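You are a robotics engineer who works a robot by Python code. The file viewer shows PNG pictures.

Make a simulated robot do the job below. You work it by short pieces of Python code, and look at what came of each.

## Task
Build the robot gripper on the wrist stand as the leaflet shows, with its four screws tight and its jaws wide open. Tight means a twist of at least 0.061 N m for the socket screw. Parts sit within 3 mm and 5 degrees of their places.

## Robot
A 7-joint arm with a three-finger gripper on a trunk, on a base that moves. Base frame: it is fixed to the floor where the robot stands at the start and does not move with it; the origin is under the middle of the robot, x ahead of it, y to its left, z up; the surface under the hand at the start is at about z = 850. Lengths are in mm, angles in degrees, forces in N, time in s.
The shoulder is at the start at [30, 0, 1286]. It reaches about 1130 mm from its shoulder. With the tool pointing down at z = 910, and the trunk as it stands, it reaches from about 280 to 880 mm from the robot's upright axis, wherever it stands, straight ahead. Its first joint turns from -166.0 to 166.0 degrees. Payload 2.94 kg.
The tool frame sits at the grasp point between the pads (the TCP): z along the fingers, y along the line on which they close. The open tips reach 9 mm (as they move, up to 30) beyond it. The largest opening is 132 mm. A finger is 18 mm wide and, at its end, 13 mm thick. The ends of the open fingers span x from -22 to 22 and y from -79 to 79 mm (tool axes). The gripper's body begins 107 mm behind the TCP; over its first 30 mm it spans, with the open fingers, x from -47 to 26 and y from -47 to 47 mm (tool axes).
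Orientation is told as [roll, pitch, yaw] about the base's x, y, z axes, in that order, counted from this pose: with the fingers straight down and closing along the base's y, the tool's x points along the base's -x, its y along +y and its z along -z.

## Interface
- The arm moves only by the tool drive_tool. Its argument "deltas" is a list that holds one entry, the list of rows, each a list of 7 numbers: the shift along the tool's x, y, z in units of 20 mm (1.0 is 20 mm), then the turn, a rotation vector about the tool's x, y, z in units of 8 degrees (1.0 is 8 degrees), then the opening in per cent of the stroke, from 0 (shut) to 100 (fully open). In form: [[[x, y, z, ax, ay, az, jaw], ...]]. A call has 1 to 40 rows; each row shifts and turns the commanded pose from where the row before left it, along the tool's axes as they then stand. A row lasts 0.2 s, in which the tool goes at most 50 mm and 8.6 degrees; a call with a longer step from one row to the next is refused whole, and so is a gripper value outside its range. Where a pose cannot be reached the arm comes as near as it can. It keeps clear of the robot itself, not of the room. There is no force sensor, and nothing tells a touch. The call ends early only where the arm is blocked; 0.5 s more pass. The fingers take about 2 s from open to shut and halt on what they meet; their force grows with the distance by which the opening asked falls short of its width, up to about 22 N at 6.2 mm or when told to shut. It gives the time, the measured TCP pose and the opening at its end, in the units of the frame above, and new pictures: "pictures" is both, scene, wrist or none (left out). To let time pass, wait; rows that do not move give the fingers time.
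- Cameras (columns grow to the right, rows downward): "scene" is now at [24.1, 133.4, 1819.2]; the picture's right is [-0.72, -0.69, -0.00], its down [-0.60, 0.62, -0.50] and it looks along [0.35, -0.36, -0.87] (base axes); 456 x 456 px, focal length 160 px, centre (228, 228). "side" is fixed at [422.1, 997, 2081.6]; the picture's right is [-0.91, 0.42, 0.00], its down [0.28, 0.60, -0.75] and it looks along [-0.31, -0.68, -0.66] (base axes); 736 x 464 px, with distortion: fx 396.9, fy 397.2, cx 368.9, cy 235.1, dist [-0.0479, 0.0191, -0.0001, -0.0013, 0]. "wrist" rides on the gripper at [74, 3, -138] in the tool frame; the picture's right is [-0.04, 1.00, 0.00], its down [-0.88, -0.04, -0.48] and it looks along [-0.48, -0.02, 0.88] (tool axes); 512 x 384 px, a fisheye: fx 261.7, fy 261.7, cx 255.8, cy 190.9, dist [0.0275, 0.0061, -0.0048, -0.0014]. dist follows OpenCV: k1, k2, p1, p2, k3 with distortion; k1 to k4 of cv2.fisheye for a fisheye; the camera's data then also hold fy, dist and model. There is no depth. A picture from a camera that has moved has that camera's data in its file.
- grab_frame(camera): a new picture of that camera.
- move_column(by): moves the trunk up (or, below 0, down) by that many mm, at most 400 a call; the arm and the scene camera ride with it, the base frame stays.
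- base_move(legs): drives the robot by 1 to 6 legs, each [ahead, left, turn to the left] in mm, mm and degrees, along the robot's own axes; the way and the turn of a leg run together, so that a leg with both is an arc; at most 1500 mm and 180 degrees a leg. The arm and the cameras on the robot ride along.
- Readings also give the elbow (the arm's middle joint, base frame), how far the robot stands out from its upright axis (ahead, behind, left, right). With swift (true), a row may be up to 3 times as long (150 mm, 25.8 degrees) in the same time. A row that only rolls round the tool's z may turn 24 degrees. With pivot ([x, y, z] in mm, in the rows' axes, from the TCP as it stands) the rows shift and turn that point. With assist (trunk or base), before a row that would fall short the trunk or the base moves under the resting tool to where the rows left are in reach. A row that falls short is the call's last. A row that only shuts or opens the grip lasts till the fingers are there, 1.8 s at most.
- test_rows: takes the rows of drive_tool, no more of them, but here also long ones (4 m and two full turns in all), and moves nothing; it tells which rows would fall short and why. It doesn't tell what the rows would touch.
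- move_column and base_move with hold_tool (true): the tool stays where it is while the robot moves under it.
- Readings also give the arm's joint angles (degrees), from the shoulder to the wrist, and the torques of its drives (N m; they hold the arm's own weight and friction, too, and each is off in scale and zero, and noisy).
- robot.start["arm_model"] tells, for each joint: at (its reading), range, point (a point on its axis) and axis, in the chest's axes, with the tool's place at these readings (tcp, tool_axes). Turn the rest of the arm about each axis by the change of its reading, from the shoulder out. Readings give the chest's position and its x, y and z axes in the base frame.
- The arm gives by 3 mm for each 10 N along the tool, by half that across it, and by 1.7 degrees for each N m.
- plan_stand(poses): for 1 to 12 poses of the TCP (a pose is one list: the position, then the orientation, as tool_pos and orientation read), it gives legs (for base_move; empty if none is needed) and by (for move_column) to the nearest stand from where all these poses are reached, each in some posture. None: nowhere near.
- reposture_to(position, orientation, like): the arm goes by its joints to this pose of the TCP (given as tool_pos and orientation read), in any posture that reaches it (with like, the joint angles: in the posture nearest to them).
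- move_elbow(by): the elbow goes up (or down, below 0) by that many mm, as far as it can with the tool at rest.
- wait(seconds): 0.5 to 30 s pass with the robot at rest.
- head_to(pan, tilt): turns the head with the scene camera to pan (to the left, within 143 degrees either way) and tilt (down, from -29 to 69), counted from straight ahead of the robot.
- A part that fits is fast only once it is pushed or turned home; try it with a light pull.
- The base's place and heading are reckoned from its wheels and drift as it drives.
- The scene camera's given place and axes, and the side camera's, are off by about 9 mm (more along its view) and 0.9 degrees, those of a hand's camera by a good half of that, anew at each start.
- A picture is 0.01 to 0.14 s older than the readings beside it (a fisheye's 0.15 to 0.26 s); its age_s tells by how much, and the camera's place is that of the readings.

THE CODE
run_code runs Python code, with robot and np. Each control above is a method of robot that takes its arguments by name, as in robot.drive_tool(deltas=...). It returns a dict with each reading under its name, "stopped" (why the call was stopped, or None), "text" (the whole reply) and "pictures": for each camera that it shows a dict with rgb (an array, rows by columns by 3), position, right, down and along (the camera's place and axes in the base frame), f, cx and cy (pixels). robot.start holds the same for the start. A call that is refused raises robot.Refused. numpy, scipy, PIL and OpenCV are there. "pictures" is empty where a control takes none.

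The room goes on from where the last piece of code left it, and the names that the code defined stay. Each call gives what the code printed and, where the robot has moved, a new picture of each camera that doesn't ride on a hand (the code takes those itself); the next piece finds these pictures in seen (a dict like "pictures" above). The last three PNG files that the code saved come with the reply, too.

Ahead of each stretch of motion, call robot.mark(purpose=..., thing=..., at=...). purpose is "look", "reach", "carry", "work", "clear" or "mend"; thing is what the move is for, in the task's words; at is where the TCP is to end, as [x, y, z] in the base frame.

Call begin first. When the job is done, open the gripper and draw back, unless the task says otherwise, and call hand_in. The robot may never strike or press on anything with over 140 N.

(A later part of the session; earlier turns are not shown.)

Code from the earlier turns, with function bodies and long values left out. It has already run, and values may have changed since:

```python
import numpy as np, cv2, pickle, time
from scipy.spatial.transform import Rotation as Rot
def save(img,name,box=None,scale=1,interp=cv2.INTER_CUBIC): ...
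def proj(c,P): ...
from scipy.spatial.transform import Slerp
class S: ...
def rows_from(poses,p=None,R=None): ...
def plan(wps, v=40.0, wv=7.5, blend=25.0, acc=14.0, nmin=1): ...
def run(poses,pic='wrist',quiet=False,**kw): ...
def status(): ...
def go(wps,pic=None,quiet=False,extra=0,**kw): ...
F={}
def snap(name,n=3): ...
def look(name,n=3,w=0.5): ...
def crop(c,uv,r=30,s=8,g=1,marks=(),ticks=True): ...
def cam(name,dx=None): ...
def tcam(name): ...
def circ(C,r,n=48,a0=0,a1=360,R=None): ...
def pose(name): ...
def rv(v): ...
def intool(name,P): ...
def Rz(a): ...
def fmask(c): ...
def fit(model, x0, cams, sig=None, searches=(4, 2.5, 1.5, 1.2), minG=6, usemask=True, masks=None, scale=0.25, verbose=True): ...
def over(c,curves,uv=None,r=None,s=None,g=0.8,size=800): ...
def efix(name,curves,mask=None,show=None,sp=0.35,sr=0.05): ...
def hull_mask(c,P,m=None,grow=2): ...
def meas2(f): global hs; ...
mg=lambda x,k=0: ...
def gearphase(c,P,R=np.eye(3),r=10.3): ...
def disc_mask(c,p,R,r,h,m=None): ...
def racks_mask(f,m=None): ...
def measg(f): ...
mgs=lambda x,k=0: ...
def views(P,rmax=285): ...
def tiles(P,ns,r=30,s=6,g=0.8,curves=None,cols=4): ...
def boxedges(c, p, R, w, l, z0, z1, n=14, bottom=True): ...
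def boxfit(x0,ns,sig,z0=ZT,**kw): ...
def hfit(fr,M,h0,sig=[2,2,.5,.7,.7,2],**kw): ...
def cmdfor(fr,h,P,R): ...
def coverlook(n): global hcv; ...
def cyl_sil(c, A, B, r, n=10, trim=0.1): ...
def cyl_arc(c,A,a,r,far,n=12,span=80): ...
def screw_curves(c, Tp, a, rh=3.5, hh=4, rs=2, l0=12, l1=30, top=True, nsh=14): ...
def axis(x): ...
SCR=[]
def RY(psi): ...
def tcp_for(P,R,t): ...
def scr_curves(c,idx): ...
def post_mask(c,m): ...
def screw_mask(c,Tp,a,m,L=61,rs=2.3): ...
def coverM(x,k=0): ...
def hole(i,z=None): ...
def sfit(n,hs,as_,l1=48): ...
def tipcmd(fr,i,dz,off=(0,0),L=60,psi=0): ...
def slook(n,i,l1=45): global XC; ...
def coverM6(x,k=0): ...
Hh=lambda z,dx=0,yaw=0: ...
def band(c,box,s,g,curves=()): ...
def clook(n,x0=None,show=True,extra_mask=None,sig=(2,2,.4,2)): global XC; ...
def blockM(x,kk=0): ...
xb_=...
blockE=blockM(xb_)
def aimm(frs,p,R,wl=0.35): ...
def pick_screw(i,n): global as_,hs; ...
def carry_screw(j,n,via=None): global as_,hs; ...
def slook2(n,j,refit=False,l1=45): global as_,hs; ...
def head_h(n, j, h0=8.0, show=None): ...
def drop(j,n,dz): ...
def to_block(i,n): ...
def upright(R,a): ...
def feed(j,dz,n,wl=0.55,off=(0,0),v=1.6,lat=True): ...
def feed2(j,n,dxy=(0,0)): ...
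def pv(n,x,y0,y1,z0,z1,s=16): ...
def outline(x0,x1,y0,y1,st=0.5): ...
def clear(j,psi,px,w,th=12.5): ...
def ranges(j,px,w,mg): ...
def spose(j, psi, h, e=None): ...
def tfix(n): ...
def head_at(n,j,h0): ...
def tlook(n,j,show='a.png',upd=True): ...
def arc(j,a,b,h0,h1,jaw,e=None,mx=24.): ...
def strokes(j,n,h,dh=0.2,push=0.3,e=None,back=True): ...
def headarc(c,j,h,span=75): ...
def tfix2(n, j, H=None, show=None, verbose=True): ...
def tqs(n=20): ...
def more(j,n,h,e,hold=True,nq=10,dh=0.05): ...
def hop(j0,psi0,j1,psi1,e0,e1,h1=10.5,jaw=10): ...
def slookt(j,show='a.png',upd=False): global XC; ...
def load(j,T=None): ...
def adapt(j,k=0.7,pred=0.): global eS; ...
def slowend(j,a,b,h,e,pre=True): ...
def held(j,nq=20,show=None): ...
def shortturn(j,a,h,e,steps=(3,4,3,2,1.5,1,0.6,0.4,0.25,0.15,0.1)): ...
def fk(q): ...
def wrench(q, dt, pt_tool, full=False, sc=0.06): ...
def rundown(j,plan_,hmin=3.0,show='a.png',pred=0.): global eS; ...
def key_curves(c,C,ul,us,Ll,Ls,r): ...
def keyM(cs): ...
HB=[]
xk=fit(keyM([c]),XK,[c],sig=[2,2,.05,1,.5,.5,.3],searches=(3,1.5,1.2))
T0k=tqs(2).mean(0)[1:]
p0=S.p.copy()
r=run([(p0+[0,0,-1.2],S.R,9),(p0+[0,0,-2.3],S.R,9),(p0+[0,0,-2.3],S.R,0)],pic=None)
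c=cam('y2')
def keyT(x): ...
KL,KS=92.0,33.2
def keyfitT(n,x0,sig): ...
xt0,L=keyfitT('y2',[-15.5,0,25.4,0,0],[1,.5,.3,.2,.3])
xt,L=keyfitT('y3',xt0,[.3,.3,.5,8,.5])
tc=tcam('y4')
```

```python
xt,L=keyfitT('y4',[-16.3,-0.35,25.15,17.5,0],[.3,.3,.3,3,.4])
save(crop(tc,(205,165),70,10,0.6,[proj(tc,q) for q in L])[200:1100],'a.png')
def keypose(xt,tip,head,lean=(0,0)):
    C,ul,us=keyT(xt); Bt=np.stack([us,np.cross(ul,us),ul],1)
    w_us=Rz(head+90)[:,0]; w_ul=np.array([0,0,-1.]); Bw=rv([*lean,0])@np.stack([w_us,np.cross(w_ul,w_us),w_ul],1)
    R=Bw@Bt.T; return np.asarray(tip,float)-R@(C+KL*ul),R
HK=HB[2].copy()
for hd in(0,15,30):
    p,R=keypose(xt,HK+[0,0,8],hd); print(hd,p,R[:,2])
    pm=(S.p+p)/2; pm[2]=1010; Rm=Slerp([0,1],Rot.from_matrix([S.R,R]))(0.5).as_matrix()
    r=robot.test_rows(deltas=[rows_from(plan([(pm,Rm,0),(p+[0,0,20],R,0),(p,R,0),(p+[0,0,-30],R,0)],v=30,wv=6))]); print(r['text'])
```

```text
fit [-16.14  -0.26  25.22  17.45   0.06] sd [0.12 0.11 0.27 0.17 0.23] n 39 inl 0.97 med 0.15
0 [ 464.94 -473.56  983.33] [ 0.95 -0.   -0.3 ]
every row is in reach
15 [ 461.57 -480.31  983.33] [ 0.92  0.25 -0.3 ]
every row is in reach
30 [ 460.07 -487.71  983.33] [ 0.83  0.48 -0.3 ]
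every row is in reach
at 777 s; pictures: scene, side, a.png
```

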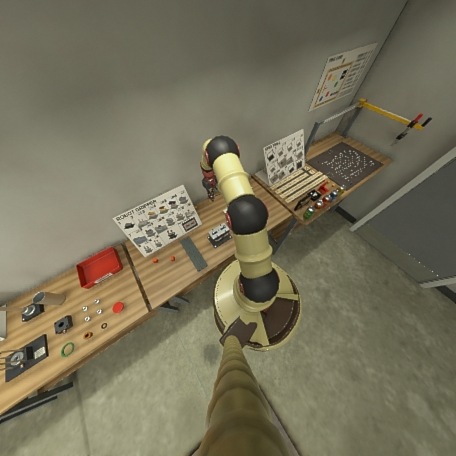

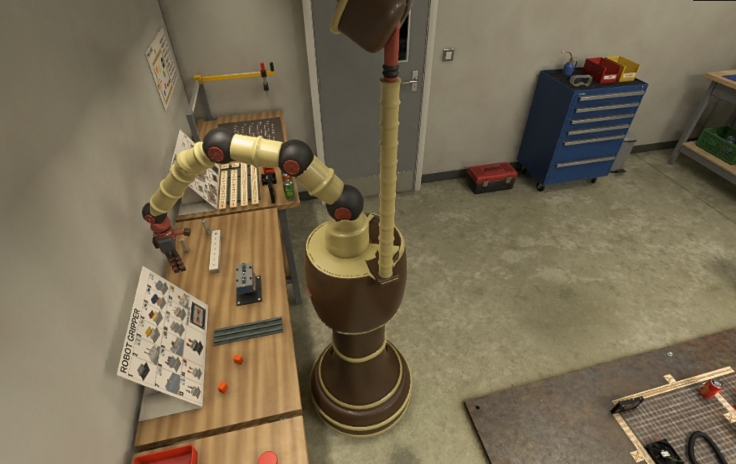

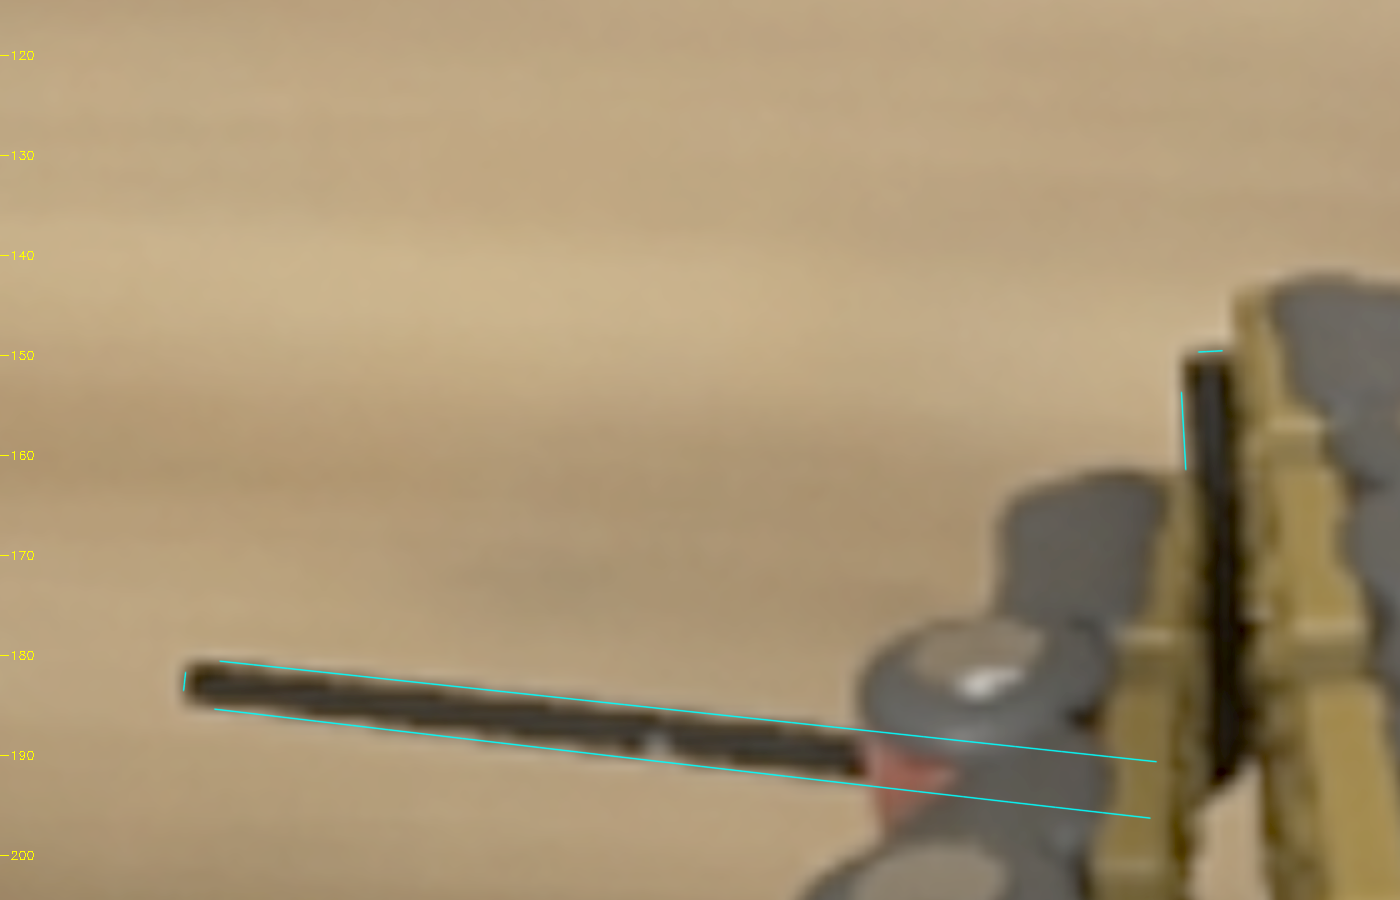

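```python
p,R=keypose(xt,HK+[0,0,9],0)
pm=(S.p+p)/2; pm[2]=1012; Rm=Slerp([0,1],Rot.from_matrix([S.R,R]))(0.5).as_matrix()
go([(pm,Rm,0),(p+[0,0,22],R,0),(p,R,0)],v=28,wv=6,acc=7,blend=25,extra=2)
look('y5'); save(F['y5']['rgb'],'b.png',scale=2); print(S.w)
```

```text
t 782.1 pos [464.2, -473.7, 983.6] ori [72.5, 0.4, -90.1] w 4.1 err [-0.7 -0.1 -0.7] [ 0.42  0.05 -0.04] 
  q [69.5, 29.9, 56.9, 75.6, 104.3, 67.3, -72.0] tq [-0.17, -30.58, -19.14, -7.21, 0.56, 2.36, 0.03] chest z 1282.4
4.1
at 783 s; pictures: scene, side, b.png
```

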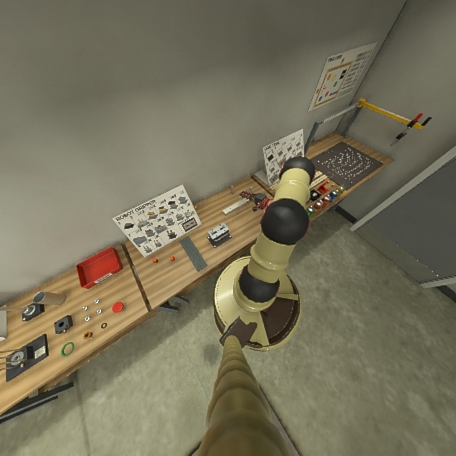

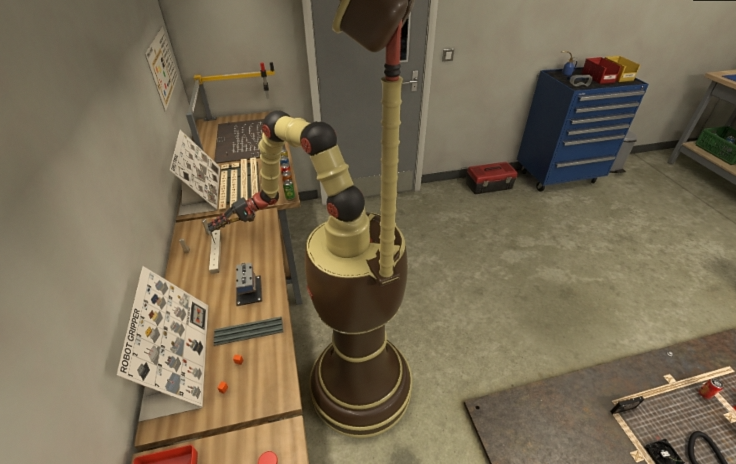

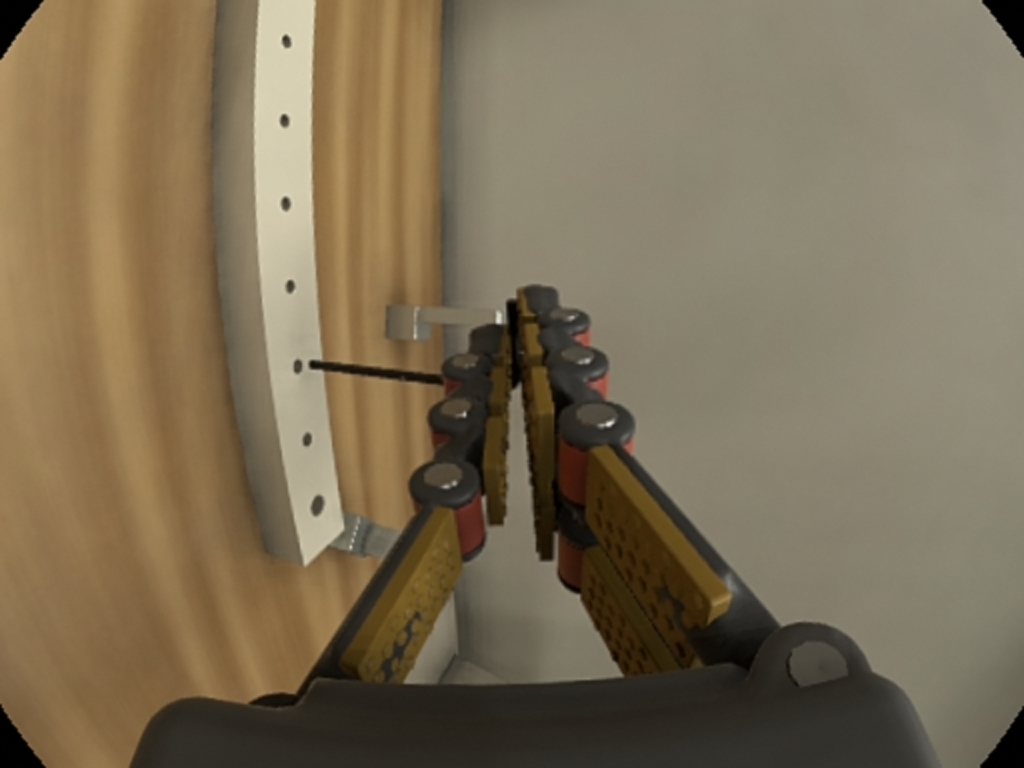

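```python
HB_all=HB[:3]+[np.r_[SCR[0][:2],xb_[5]]]+HB[3:]; HR=[5.2,3.13,3.17,2.8,2.8,2.8,2.8]
BL=blockE+[circ(P,r,16) for P,r in zip(HB_all,HR)]
def keymask(c,xt,m):
    C,ul,us=keyT(xt); Wp=lambda t:c['P']+c['R']@t
    return hull_mask(c,np.array([Wp(C+ul*l+np.array(o)) for l in(0,KL+1) for o in((2.2,0,0),(-2.2,0,0),(0,0,2.2),(0,0,-2.2))]),m)
def klook(n,sp=1.2,sr=0.15,refit=True):
    global xt
    if n not in F: look(n)
    if refit: xt,L=keyfitT(n,xt,[.15,.15,.2,3,.2])
    c=cam(n); m=keymask(c,xt,fmask(c)); efix(n,BL,m,sp=sp,sr=sr); c=cam(n); C,ul,us=keyT(xt); P,R_=pose(n)
    tip=P+R_@(C+KL*ul); print('tip - hole',tip-HK,'axis',R_@ul)
    save(np.hstack([over(c,BL,size=700),crop(c,proj(c,HK),22,16,0.7,[proj(c,q) for q in BL+key_curves(c,P+R_@C,R_@ul,R_@us,KL,KS,2.05)])[:700]]),'a.png')
    return tip
tip=klook('y5')
```

```text
fit [-16.04  -0.23  25.31  18.52   0.01] sd [0.08 0.09 0.18 0.14 0.16] n 39 inl 0.97 med 0.19
y5 efix dx [-0.74  0.81  0.11 -0.03  0.02  0.16] pose [ 463.88 -472.87  983.59] [ 72.41   0.34 -89.86] err [-1.07  0.69 -0.74] [0.36 0.15 0.2 ]
tip - hole [0.55 1.48 8.11] axis [ 0.02  0.01 -1.  ]
at 783 s; pictures: a.png
```

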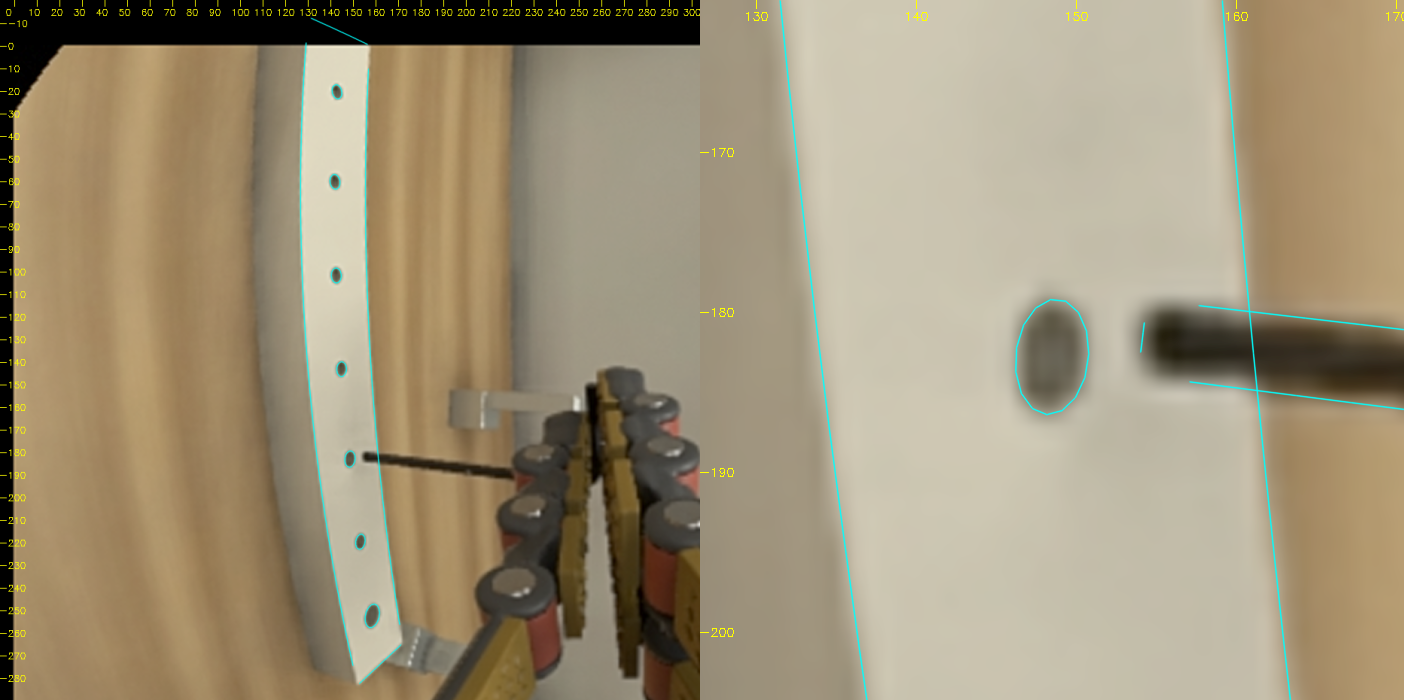

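```python
import inspect
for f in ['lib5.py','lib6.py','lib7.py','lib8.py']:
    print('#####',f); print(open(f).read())
klook('y5')
```

```text
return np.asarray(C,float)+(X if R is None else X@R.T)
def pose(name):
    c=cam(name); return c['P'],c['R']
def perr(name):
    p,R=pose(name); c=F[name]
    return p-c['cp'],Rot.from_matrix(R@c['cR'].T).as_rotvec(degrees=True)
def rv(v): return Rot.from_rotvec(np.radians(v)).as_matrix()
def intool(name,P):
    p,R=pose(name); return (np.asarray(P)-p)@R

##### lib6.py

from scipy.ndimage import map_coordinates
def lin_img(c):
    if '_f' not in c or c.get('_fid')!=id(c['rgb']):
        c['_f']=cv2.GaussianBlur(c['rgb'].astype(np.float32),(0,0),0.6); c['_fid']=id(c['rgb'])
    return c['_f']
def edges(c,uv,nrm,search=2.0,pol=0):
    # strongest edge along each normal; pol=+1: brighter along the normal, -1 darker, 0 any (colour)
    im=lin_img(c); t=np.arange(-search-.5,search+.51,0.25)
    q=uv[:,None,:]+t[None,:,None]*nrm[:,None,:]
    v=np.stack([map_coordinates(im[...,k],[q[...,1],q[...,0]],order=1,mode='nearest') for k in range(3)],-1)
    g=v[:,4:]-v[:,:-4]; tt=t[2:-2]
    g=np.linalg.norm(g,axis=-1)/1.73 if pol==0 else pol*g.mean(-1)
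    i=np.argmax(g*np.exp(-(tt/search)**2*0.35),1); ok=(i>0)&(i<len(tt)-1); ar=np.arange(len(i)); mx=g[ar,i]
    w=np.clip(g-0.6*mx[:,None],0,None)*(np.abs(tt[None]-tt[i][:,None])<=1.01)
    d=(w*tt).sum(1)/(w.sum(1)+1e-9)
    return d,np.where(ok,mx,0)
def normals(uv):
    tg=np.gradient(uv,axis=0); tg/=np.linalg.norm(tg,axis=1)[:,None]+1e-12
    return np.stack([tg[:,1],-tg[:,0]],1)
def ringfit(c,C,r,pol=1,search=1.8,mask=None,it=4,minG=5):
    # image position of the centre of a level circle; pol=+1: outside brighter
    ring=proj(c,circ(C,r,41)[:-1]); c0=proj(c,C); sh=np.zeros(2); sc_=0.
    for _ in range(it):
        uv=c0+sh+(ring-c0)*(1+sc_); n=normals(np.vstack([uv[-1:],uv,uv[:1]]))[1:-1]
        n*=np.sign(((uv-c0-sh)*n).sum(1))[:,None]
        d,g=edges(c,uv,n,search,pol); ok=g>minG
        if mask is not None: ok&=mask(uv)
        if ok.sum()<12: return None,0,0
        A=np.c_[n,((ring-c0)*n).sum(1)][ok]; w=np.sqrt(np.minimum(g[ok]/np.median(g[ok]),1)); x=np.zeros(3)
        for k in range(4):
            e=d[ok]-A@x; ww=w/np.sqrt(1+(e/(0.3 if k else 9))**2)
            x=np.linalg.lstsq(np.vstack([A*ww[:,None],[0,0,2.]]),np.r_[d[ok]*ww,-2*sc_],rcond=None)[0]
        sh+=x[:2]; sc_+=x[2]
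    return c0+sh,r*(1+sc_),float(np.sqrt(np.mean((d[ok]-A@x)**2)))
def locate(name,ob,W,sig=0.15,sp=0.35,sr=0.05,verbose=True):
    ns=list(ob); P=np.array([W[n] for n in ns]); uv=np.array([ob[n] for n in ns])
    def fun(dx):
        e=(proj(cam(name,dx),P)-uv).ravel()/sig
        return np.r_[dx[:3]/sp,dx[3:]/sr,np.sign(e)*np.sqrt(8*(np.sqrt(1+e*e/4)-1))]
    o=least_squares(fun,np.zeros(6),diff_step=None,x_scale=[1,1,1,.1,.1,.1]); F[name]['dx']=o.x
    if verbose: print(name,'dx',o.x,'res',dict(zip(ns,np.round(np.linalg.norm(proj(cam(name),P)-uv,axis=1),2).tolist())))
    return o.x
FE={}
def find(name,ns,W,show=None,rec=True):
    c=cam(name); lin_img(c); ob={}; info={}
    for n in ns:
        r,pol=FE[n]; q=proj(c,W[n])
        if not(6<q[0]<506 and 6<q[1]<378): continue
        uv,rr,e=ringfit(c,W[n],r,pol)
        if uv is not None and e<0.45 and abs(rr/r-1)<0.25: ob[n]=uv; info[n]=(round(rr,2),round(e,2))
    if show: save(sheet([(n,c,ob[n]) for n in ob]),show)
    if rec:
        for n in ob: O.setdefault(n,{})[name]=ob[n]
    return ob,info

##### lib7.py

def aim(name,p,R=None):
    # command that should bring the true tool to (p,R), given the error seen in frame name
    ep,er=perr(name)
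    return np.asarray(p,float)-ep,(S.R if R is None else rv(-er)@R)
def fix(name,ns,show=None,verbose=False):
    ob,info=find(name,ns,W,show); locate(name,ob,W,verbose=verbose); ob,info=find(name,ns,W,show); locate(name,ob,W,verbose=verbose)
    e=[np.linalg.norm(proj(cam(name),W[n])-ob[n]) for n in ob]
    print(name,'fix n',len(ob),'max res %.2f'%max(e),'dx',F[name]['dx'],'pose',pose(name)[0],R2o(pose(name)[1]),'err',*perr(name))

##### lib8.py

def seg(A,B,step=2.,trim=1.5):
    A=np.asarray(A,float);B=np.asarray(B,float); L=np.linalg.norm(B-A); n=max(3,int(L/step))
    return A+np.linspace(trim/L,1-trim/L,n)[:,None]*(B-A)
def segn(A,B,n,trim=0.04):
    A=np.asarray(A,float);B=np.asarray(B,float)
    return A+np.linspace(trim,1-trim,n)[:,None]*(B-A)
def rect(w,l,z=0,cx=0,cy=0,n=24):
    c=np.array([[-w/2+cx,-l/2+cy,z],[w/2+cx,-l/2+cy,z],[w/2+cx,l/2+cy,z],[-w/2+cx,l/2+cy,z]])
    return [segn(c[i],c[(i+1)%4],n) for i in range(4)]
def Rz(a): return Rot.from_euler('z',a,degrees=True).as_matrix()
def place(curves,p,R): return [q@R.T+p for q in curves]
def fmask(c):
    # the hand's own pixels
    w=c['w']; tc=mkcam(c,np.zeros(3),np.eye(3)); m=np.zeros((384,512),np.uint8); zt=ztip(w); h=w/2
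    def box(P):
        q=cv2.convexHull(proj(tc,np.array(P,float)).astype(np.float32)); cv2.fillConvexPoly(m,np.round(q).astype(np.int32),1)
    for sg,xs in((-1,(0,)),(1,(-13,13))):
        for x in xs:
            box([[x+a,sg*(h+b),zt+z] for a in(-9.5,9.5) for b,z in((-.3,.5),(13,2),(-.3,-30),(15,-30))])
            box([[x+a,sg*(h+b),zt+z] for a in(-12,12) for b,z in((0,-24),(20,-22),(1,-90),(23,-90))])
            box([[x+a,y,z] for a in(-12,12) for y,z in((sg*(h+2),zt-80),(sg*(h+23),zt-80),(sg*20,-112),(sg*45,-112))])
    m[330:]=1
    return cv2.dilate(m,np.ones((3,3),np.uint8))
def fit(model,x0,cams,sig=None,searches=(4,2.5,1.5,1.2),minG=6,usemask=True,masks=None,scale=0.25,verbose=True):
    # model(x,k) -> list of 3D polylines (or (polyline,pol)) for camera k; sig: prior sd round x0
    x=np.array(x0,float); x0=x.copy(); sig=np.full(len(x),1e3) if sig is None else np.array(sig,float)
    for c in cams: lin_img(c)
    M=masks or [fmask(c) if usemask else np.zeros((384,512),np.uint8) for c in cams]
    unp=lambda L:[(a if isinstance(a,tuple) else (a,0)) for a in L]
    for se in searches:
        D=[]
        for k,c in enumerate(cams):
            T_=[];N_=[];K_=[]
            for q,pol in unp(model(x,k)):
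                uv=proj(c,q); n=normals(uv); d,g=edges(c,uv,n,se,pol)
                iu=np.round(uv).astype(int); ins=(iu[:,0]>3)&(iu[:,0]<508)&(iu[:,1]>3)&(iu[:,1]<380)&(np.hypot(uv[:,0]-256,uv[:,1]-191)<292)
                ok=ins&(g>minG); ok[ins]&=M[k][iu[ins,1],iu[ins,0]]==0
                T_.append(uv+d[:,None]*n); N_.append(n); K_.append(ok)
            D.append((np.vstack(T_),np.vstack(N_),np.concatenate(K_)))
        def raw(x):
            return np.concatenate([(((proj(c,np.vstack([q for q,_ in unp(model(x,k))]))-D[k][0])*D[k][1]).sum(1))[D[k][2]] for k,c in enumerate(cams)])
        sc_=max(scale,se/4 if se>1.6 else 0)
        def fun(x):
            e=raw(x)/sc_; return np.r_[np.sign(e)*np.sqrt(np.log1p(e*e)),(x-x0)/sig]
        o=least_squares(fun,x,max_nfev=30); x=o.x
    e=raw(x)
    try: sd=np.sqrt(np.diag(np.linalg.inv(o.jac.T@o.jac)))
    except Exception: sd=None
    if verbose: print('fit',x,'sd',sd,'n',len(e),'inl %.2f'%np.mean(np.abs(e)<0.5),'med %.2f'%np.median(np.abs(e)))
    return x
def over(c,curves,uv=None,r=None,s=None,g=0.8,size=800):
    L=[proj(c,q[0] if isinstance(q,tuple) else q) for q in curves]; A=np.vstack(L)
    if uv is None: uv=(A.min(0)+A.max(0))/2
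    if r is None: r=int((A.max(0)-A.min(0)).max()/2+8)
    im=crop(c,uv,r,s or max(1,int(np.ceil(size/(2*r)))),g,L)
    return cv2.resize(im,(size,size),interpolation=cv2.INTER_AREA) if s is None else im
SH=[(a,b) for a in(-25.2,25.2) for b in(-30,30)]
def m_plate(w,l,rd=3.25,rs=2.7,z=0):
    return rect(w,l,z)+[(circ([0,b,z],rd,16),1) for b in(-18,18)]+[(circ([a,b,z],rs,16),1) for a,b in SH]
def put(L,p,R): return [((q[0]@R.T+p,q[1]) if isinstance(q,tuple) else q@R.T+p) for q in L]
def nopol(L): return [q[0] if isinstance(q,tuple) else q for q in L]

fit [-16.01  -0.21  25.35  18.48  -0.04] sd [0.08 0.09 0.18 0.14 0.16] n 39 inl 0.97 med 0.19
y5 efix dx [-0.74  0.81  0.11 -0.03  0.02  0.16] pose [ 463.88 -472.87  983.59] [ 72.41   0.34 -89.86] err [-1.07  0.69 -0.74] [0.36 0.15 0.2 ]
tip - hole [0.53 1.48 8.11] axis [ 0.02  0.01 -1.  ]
at 783 s; pictures: a.png
```

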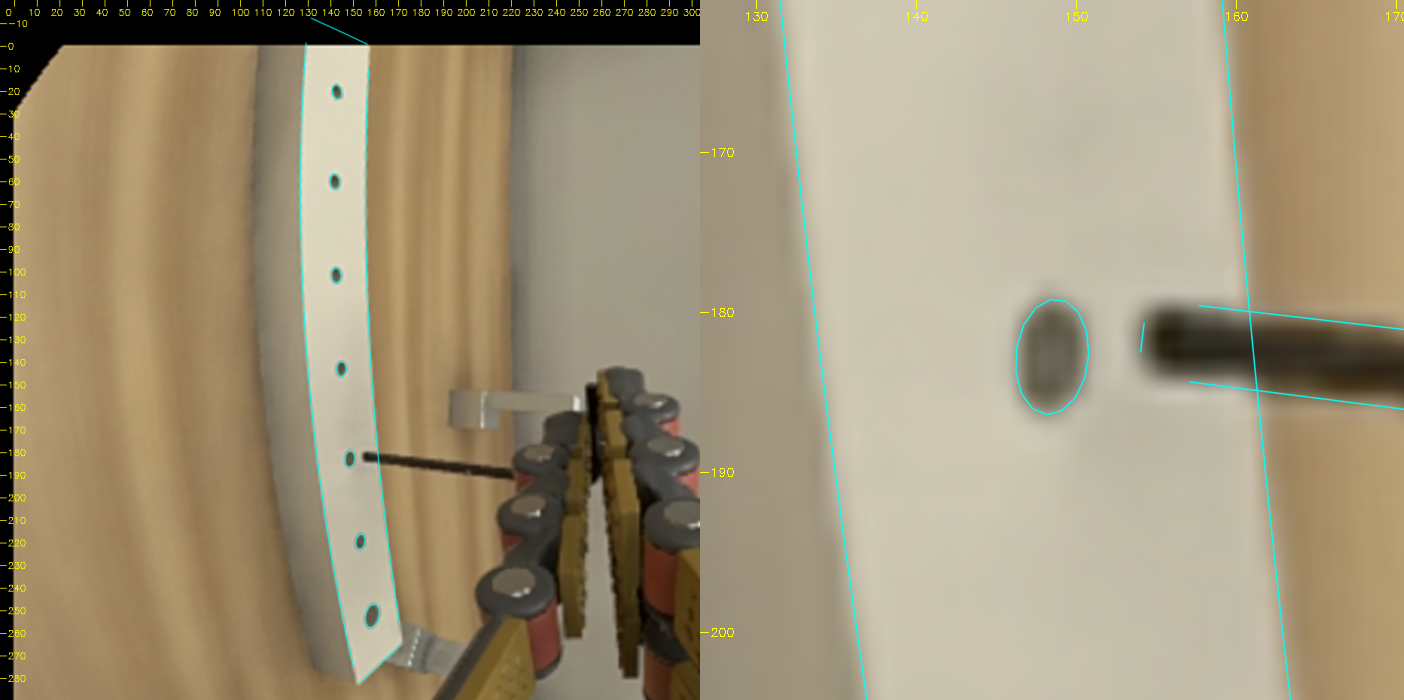

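```python
robot.mark(purpose='carry',thing='hex key',at=list(S.p+[-0.5,-1.5,-25]))
go([(S.p+[-0.55,-1.4,-6.8],None,None)],v=3,acc=2)
tip=klook('y6')
```

```text
t 783.5 pos [463.9, -474.6, 976.5] ori [72.7, 0.0, -90.1] w 4.1 err [-0.5  0.4 -1. ] [ 0.02 -0.15 -0.04] 
  q [69.6, 31.1, 57.0, 74.6, 104.4, 67.6, -72.6] tq [0.02, -31.34, -18.44, -6.93, 0.7, 2.48, 0.03] chest z 1282.4
fit [-16.01  -0.17  25.37  18.46  -0.07] sd [0.1  0.09 0.18 0.22 0.2 ] n 35 inl 1.00 med 0.21
y6 efix dx [-0.91  0.06 -0.22 -0.08  0.08  0.11] pose [ 463.57 -474.06  976.93] [ 72.67  -0.04 -89.92] err [-0.82  0.9  -0.6 ] [-0.02 -0.11  0.14]
tip - hole [ 0.66 -0.4   1.71] axis [ 0.02 -0.   -1.  ]
at 784 s; pictures: scene, side, a.png
```

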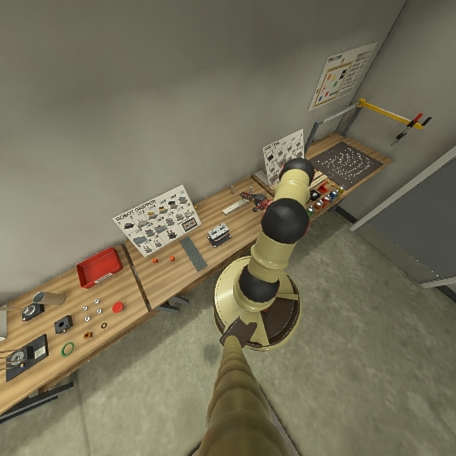

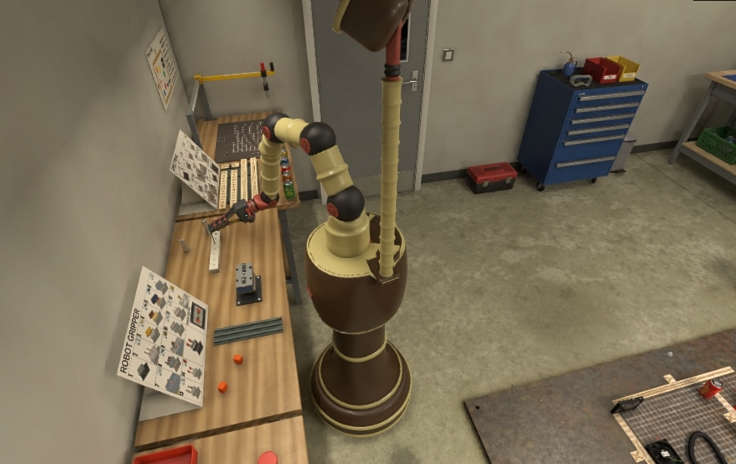

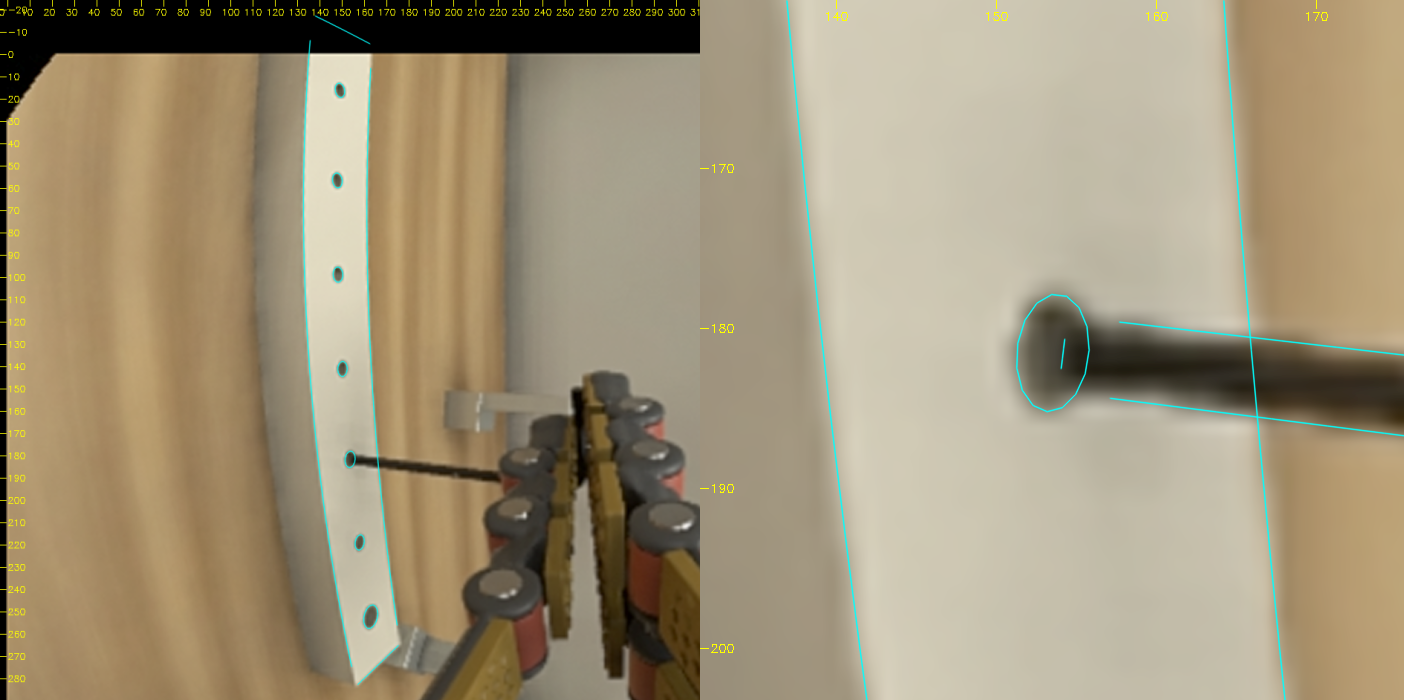

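```python
tq0=np.array(S.last['joint torques'])
go([(S.p+[-0.5,0.3,-1.0],None,None),(S.p+[-0.5,0.3,-5.0],None,None)],v=1.5,acc=1.5,blend=0.5)
tip=klook('y7'); print(np.array(S.last['joint torques'])-tq0)
```

```text
t 785.1 pos [463.1, -473.1, 976.4] ori [73.3, -0.1, -90.0] w 4.1 err [-0.8  1.6  3.9] [-0.08 -0.75  0.06] 
  q [69.7, 31.7, 57.1, 74.1, 104.5, 68.2, -72.9] tq [1.01, -24.91, -15.59, -5.99, 0.49, -0.32, -0.08] chest z 1282.7
fit [-16.02  -0.1   25.37  18.22  -0.11] sd [0.1  0.1  0.18 0.22 0.2 ] n 35 inl 1.00 med 0.21
y7 efix dx [-0.61 -0.29 -0.27 -0.06  0.04  0.11] pose [ 462.71 -473.92  975.86] [ 73.28  -0.11 -89.81] err [-1.18  0.74  3.33] [-0.09 -0.73  0.25]
tip - hole [ 0.54 -0.37  1.  ] axis [ 0.03 -0.   -1.  ]
[ 0.3   4.24  3.74  1.76 -0.18 -3.02 -0.21]
at 786 s; pictures: scene, side, a.png
```

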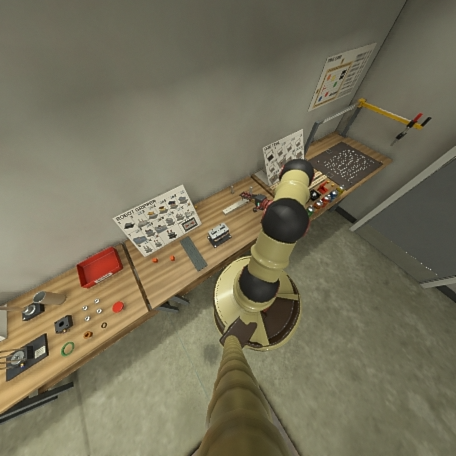

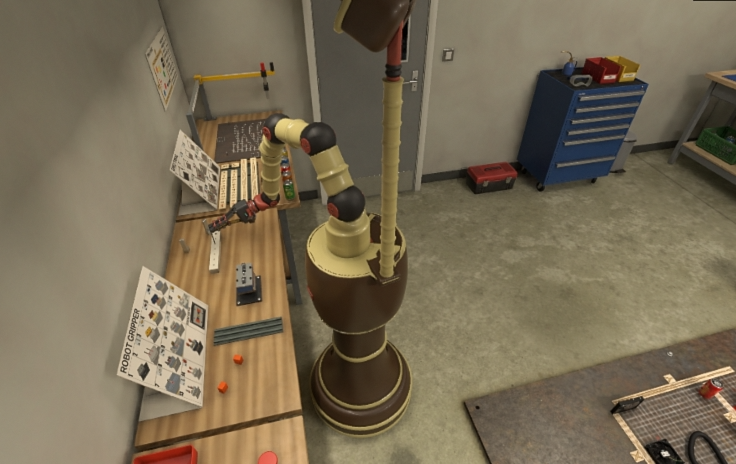

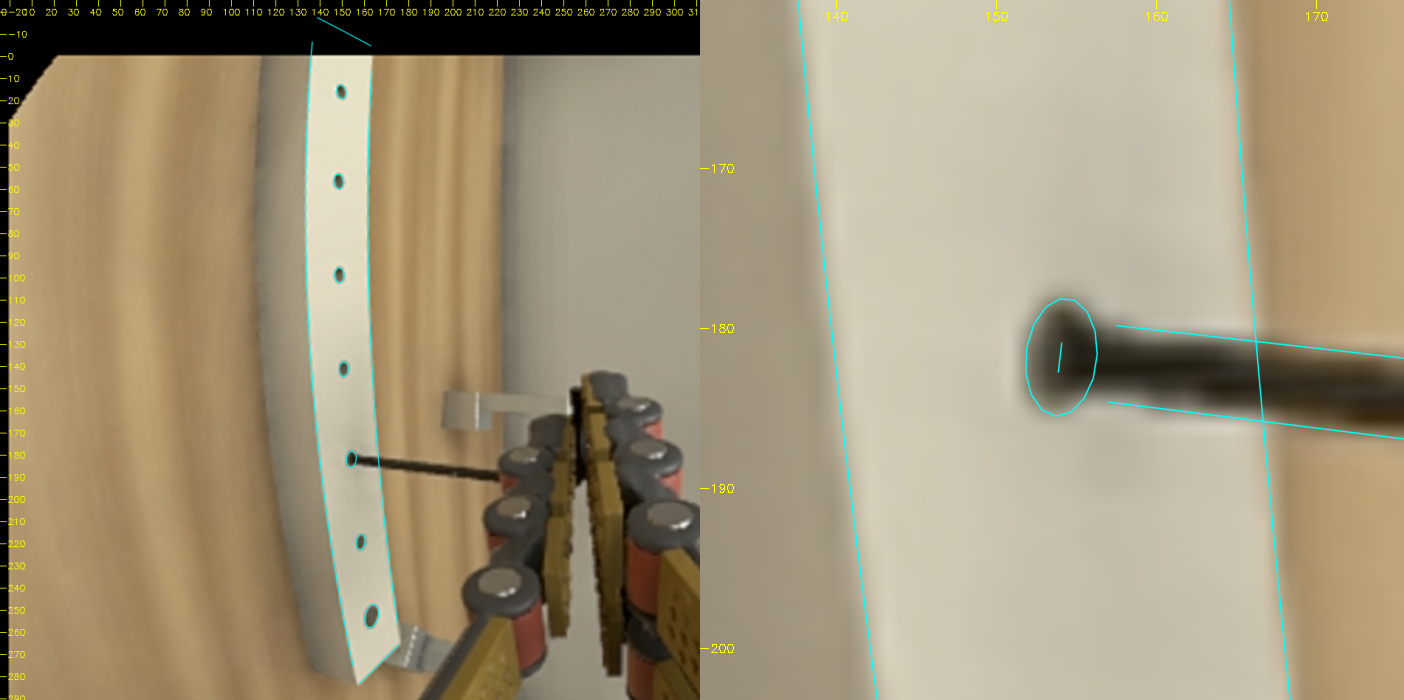

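```python
print(wrench(S.last['joint angles'],np.array(S.last['joint torques'])-tq0,keyT(xt)[0]+KL*keyT(xt)[1]))
snap('y7b',12); F['y7b']['dx']=F['y7']['dx']
ims=[]
for n in ['y5','y6','y7b']:
    c=cam(n); ims.append(crop(c,proj(c,HK),9,26,0.6,[proj(c,HK)]))
save(np.hstack(ims),'a.png')
c=cam('y7b'); print(c['position'],proj(c,HK),proj(c,HK+[1,0,0])-proj(c,HK),proj(c,HK+[0,1,0])-proj(c,HK),proj(c,HK+[0,0,1])-proj(c,HK))
save(c['rgb'],'b.png',scale=2.5)
```

```text
(array([-1.1 ,  2.39, 10.16]), array([-0.25, -0.99,  0.2 ,  0.41, -0.03, -0.24, -0.16]))
[ 331.2  -397.34 1016.48] [154.11 181.83] [ 0.66 -0.52] [-0.25 -1.04] [0.91 0.09]
at 786 s; pictures: a.png, b.png
```

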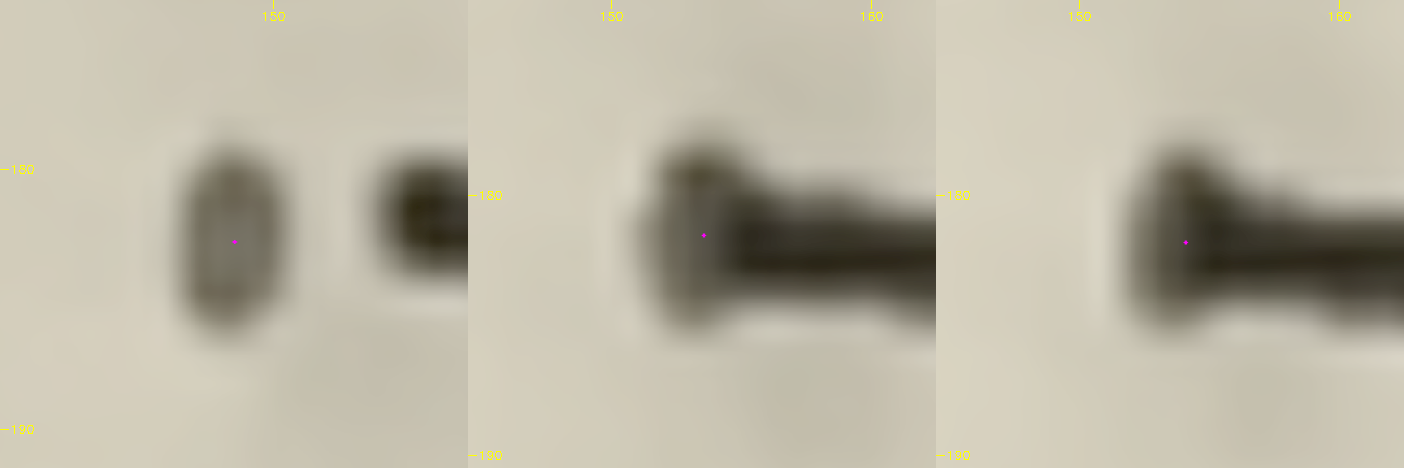

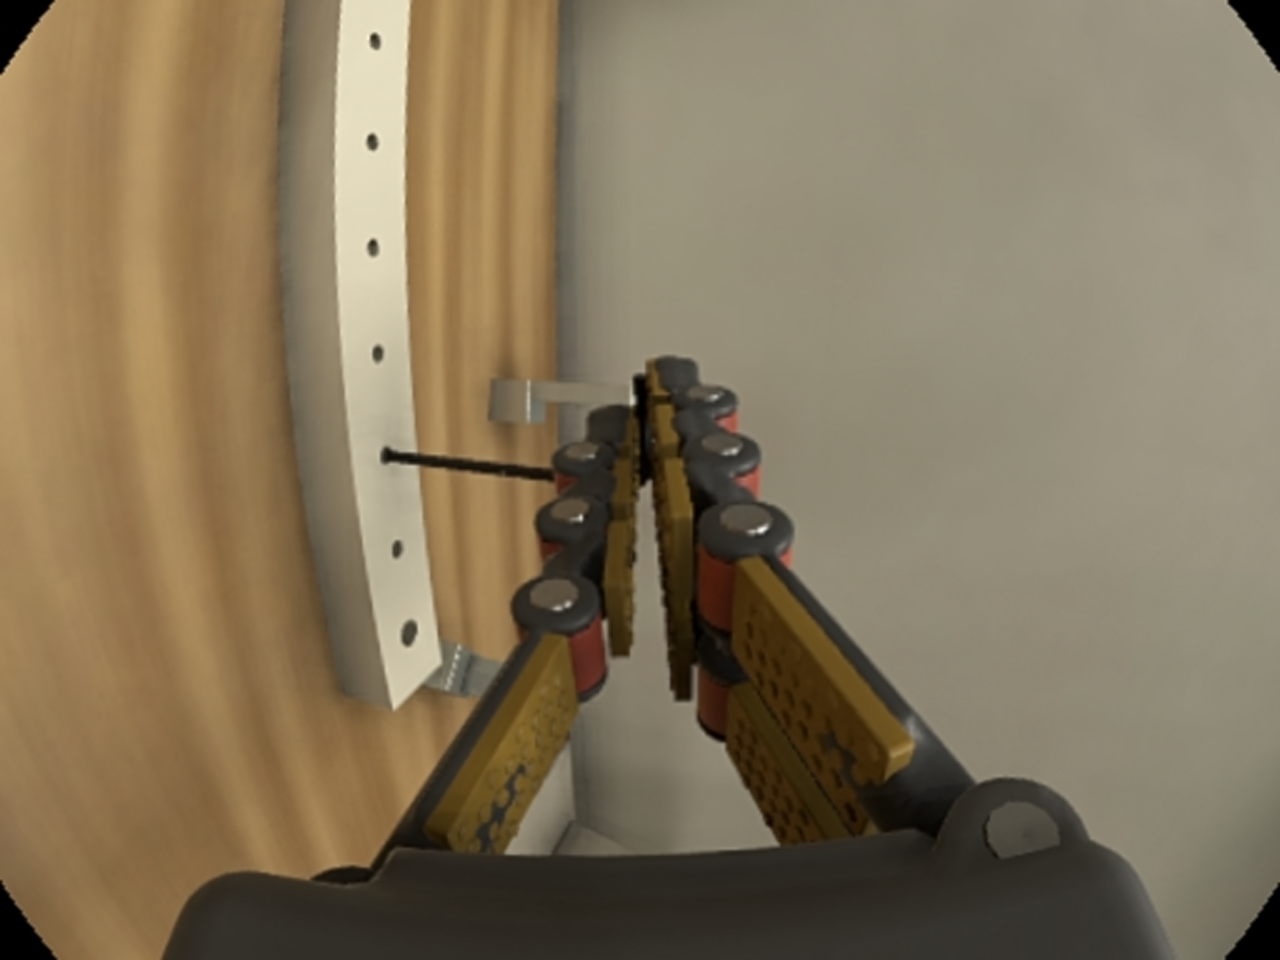

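```python
p=S.p.copy()
go([(p+[0,0,4.6],None,None),(p+[-1.3,0.9,4.8],None,None)],v=2,acc=2,blend=0.5,quiet=True)
tip=klook('y8'); status()
c=cam('y8'); save(crop(c,proj(c,HK),9,26,0.6,[proj(c,HK)]),'b.png')
```

```text
fit [-15.89  -0.2   25.42  18.18   0.13] sd [0.09 0.09 0.18 0.17 0.17] n 39 inl 0.92 med 0.26
y8 efix dx [-0.47  0.62  0.32 -0.04  0.04  0.1 ] pose [ 462.16 -472.75  976.72] [ 72.69  -0.02 -89.92] err [-0.43  1.01 -0.61] [-0.   -0.13  0.14]
tip - hole [-1.12  1.15  1.45] axis [ 0.02  0.   -1.  ]
t 787.4 pos [462.4, -474.0, 976.7] ori [72.7, -0.1, -90.0] w 4.1 err [-0.2 -0.2 -0.6] [-0.08 -0.15  0.06] 
  q [69.7, 30.9, 57.2, 74.8, 104.4, 67.7, -72.8] tq [-0.2, -30.4, -19.0, -7.37, 0.73, 2.57, -0.02] chest z 1282.4
at 787 s; pictures: scene, side, a.png, b.png
```

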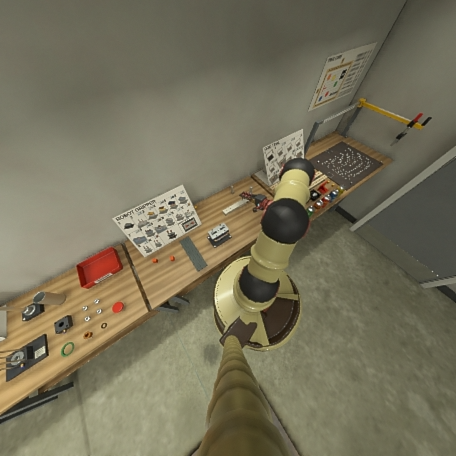

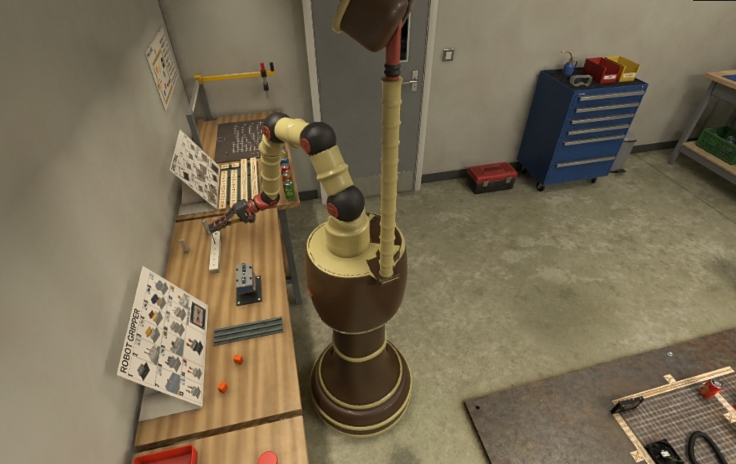

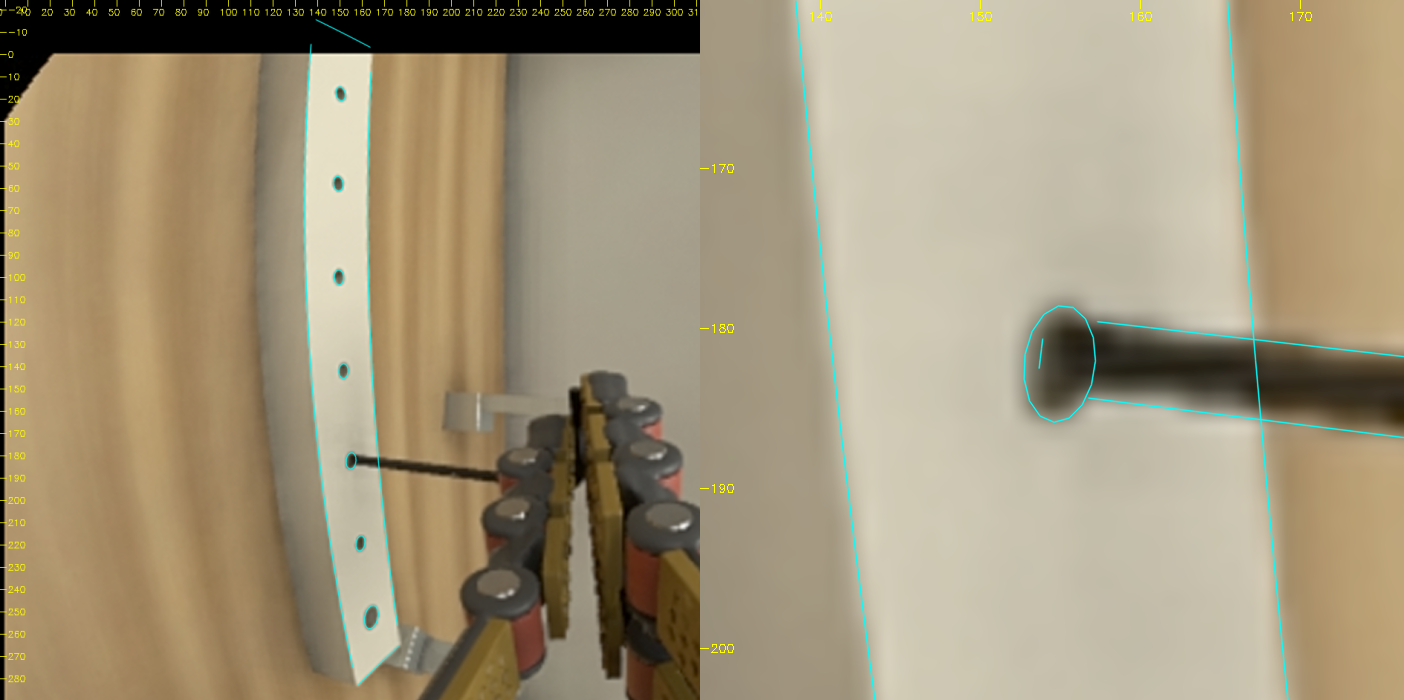

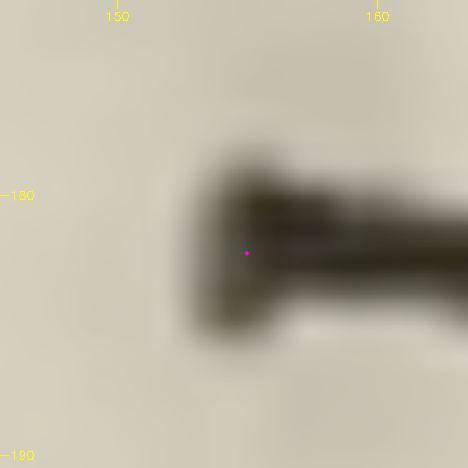

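```python
tq0=np.array(S.last['joint torques'])
go([(S.p+[0,-0.3,-3.5],None,None)],v=1.2,acc=1.2)
tip=klook('y9'); print(np.array(S.last['joint torques'])-tq0)
```

```text
t 788.2 pos [462.2, -474.0, 973.2] ori [72.7, -0.1, -90.0] w 4.1 err [-0.4  0.1 -0.6] [-0.08 -0.15  0.06] 
  q [69.7, 31.4, 57.2, 74.4, 104.5, 67.7, -73.0] tq [0.02, -29.69, -19.05, -7.28, 0.78, 2.53, -0.1] chest z 1282.4
fit [-16.02  -0.13  25.37  18.78  -0.05] sd [0.1  0.09 0.18 0.21 0.19] n 38 inl 0.84 med 0.26
y9 efix dx [-0.33  0.5   0.19  0.    0.03  0.08] pose [ 462.39 -473.23  973.24] [ 72.72  -0.03 -89.9 ] err [-0.2   0.83 -0.59] [-0.01 -0.16  0.16]
tip - hole [ 0.1   0.45 -1.92] axis [ 0.03 -0.   -1.  ]
[ 0.46 -0.19  0.13  0.45 -0.16 -0.17 -0.03]
at 789 s; pictures: scene, side, a.png
```

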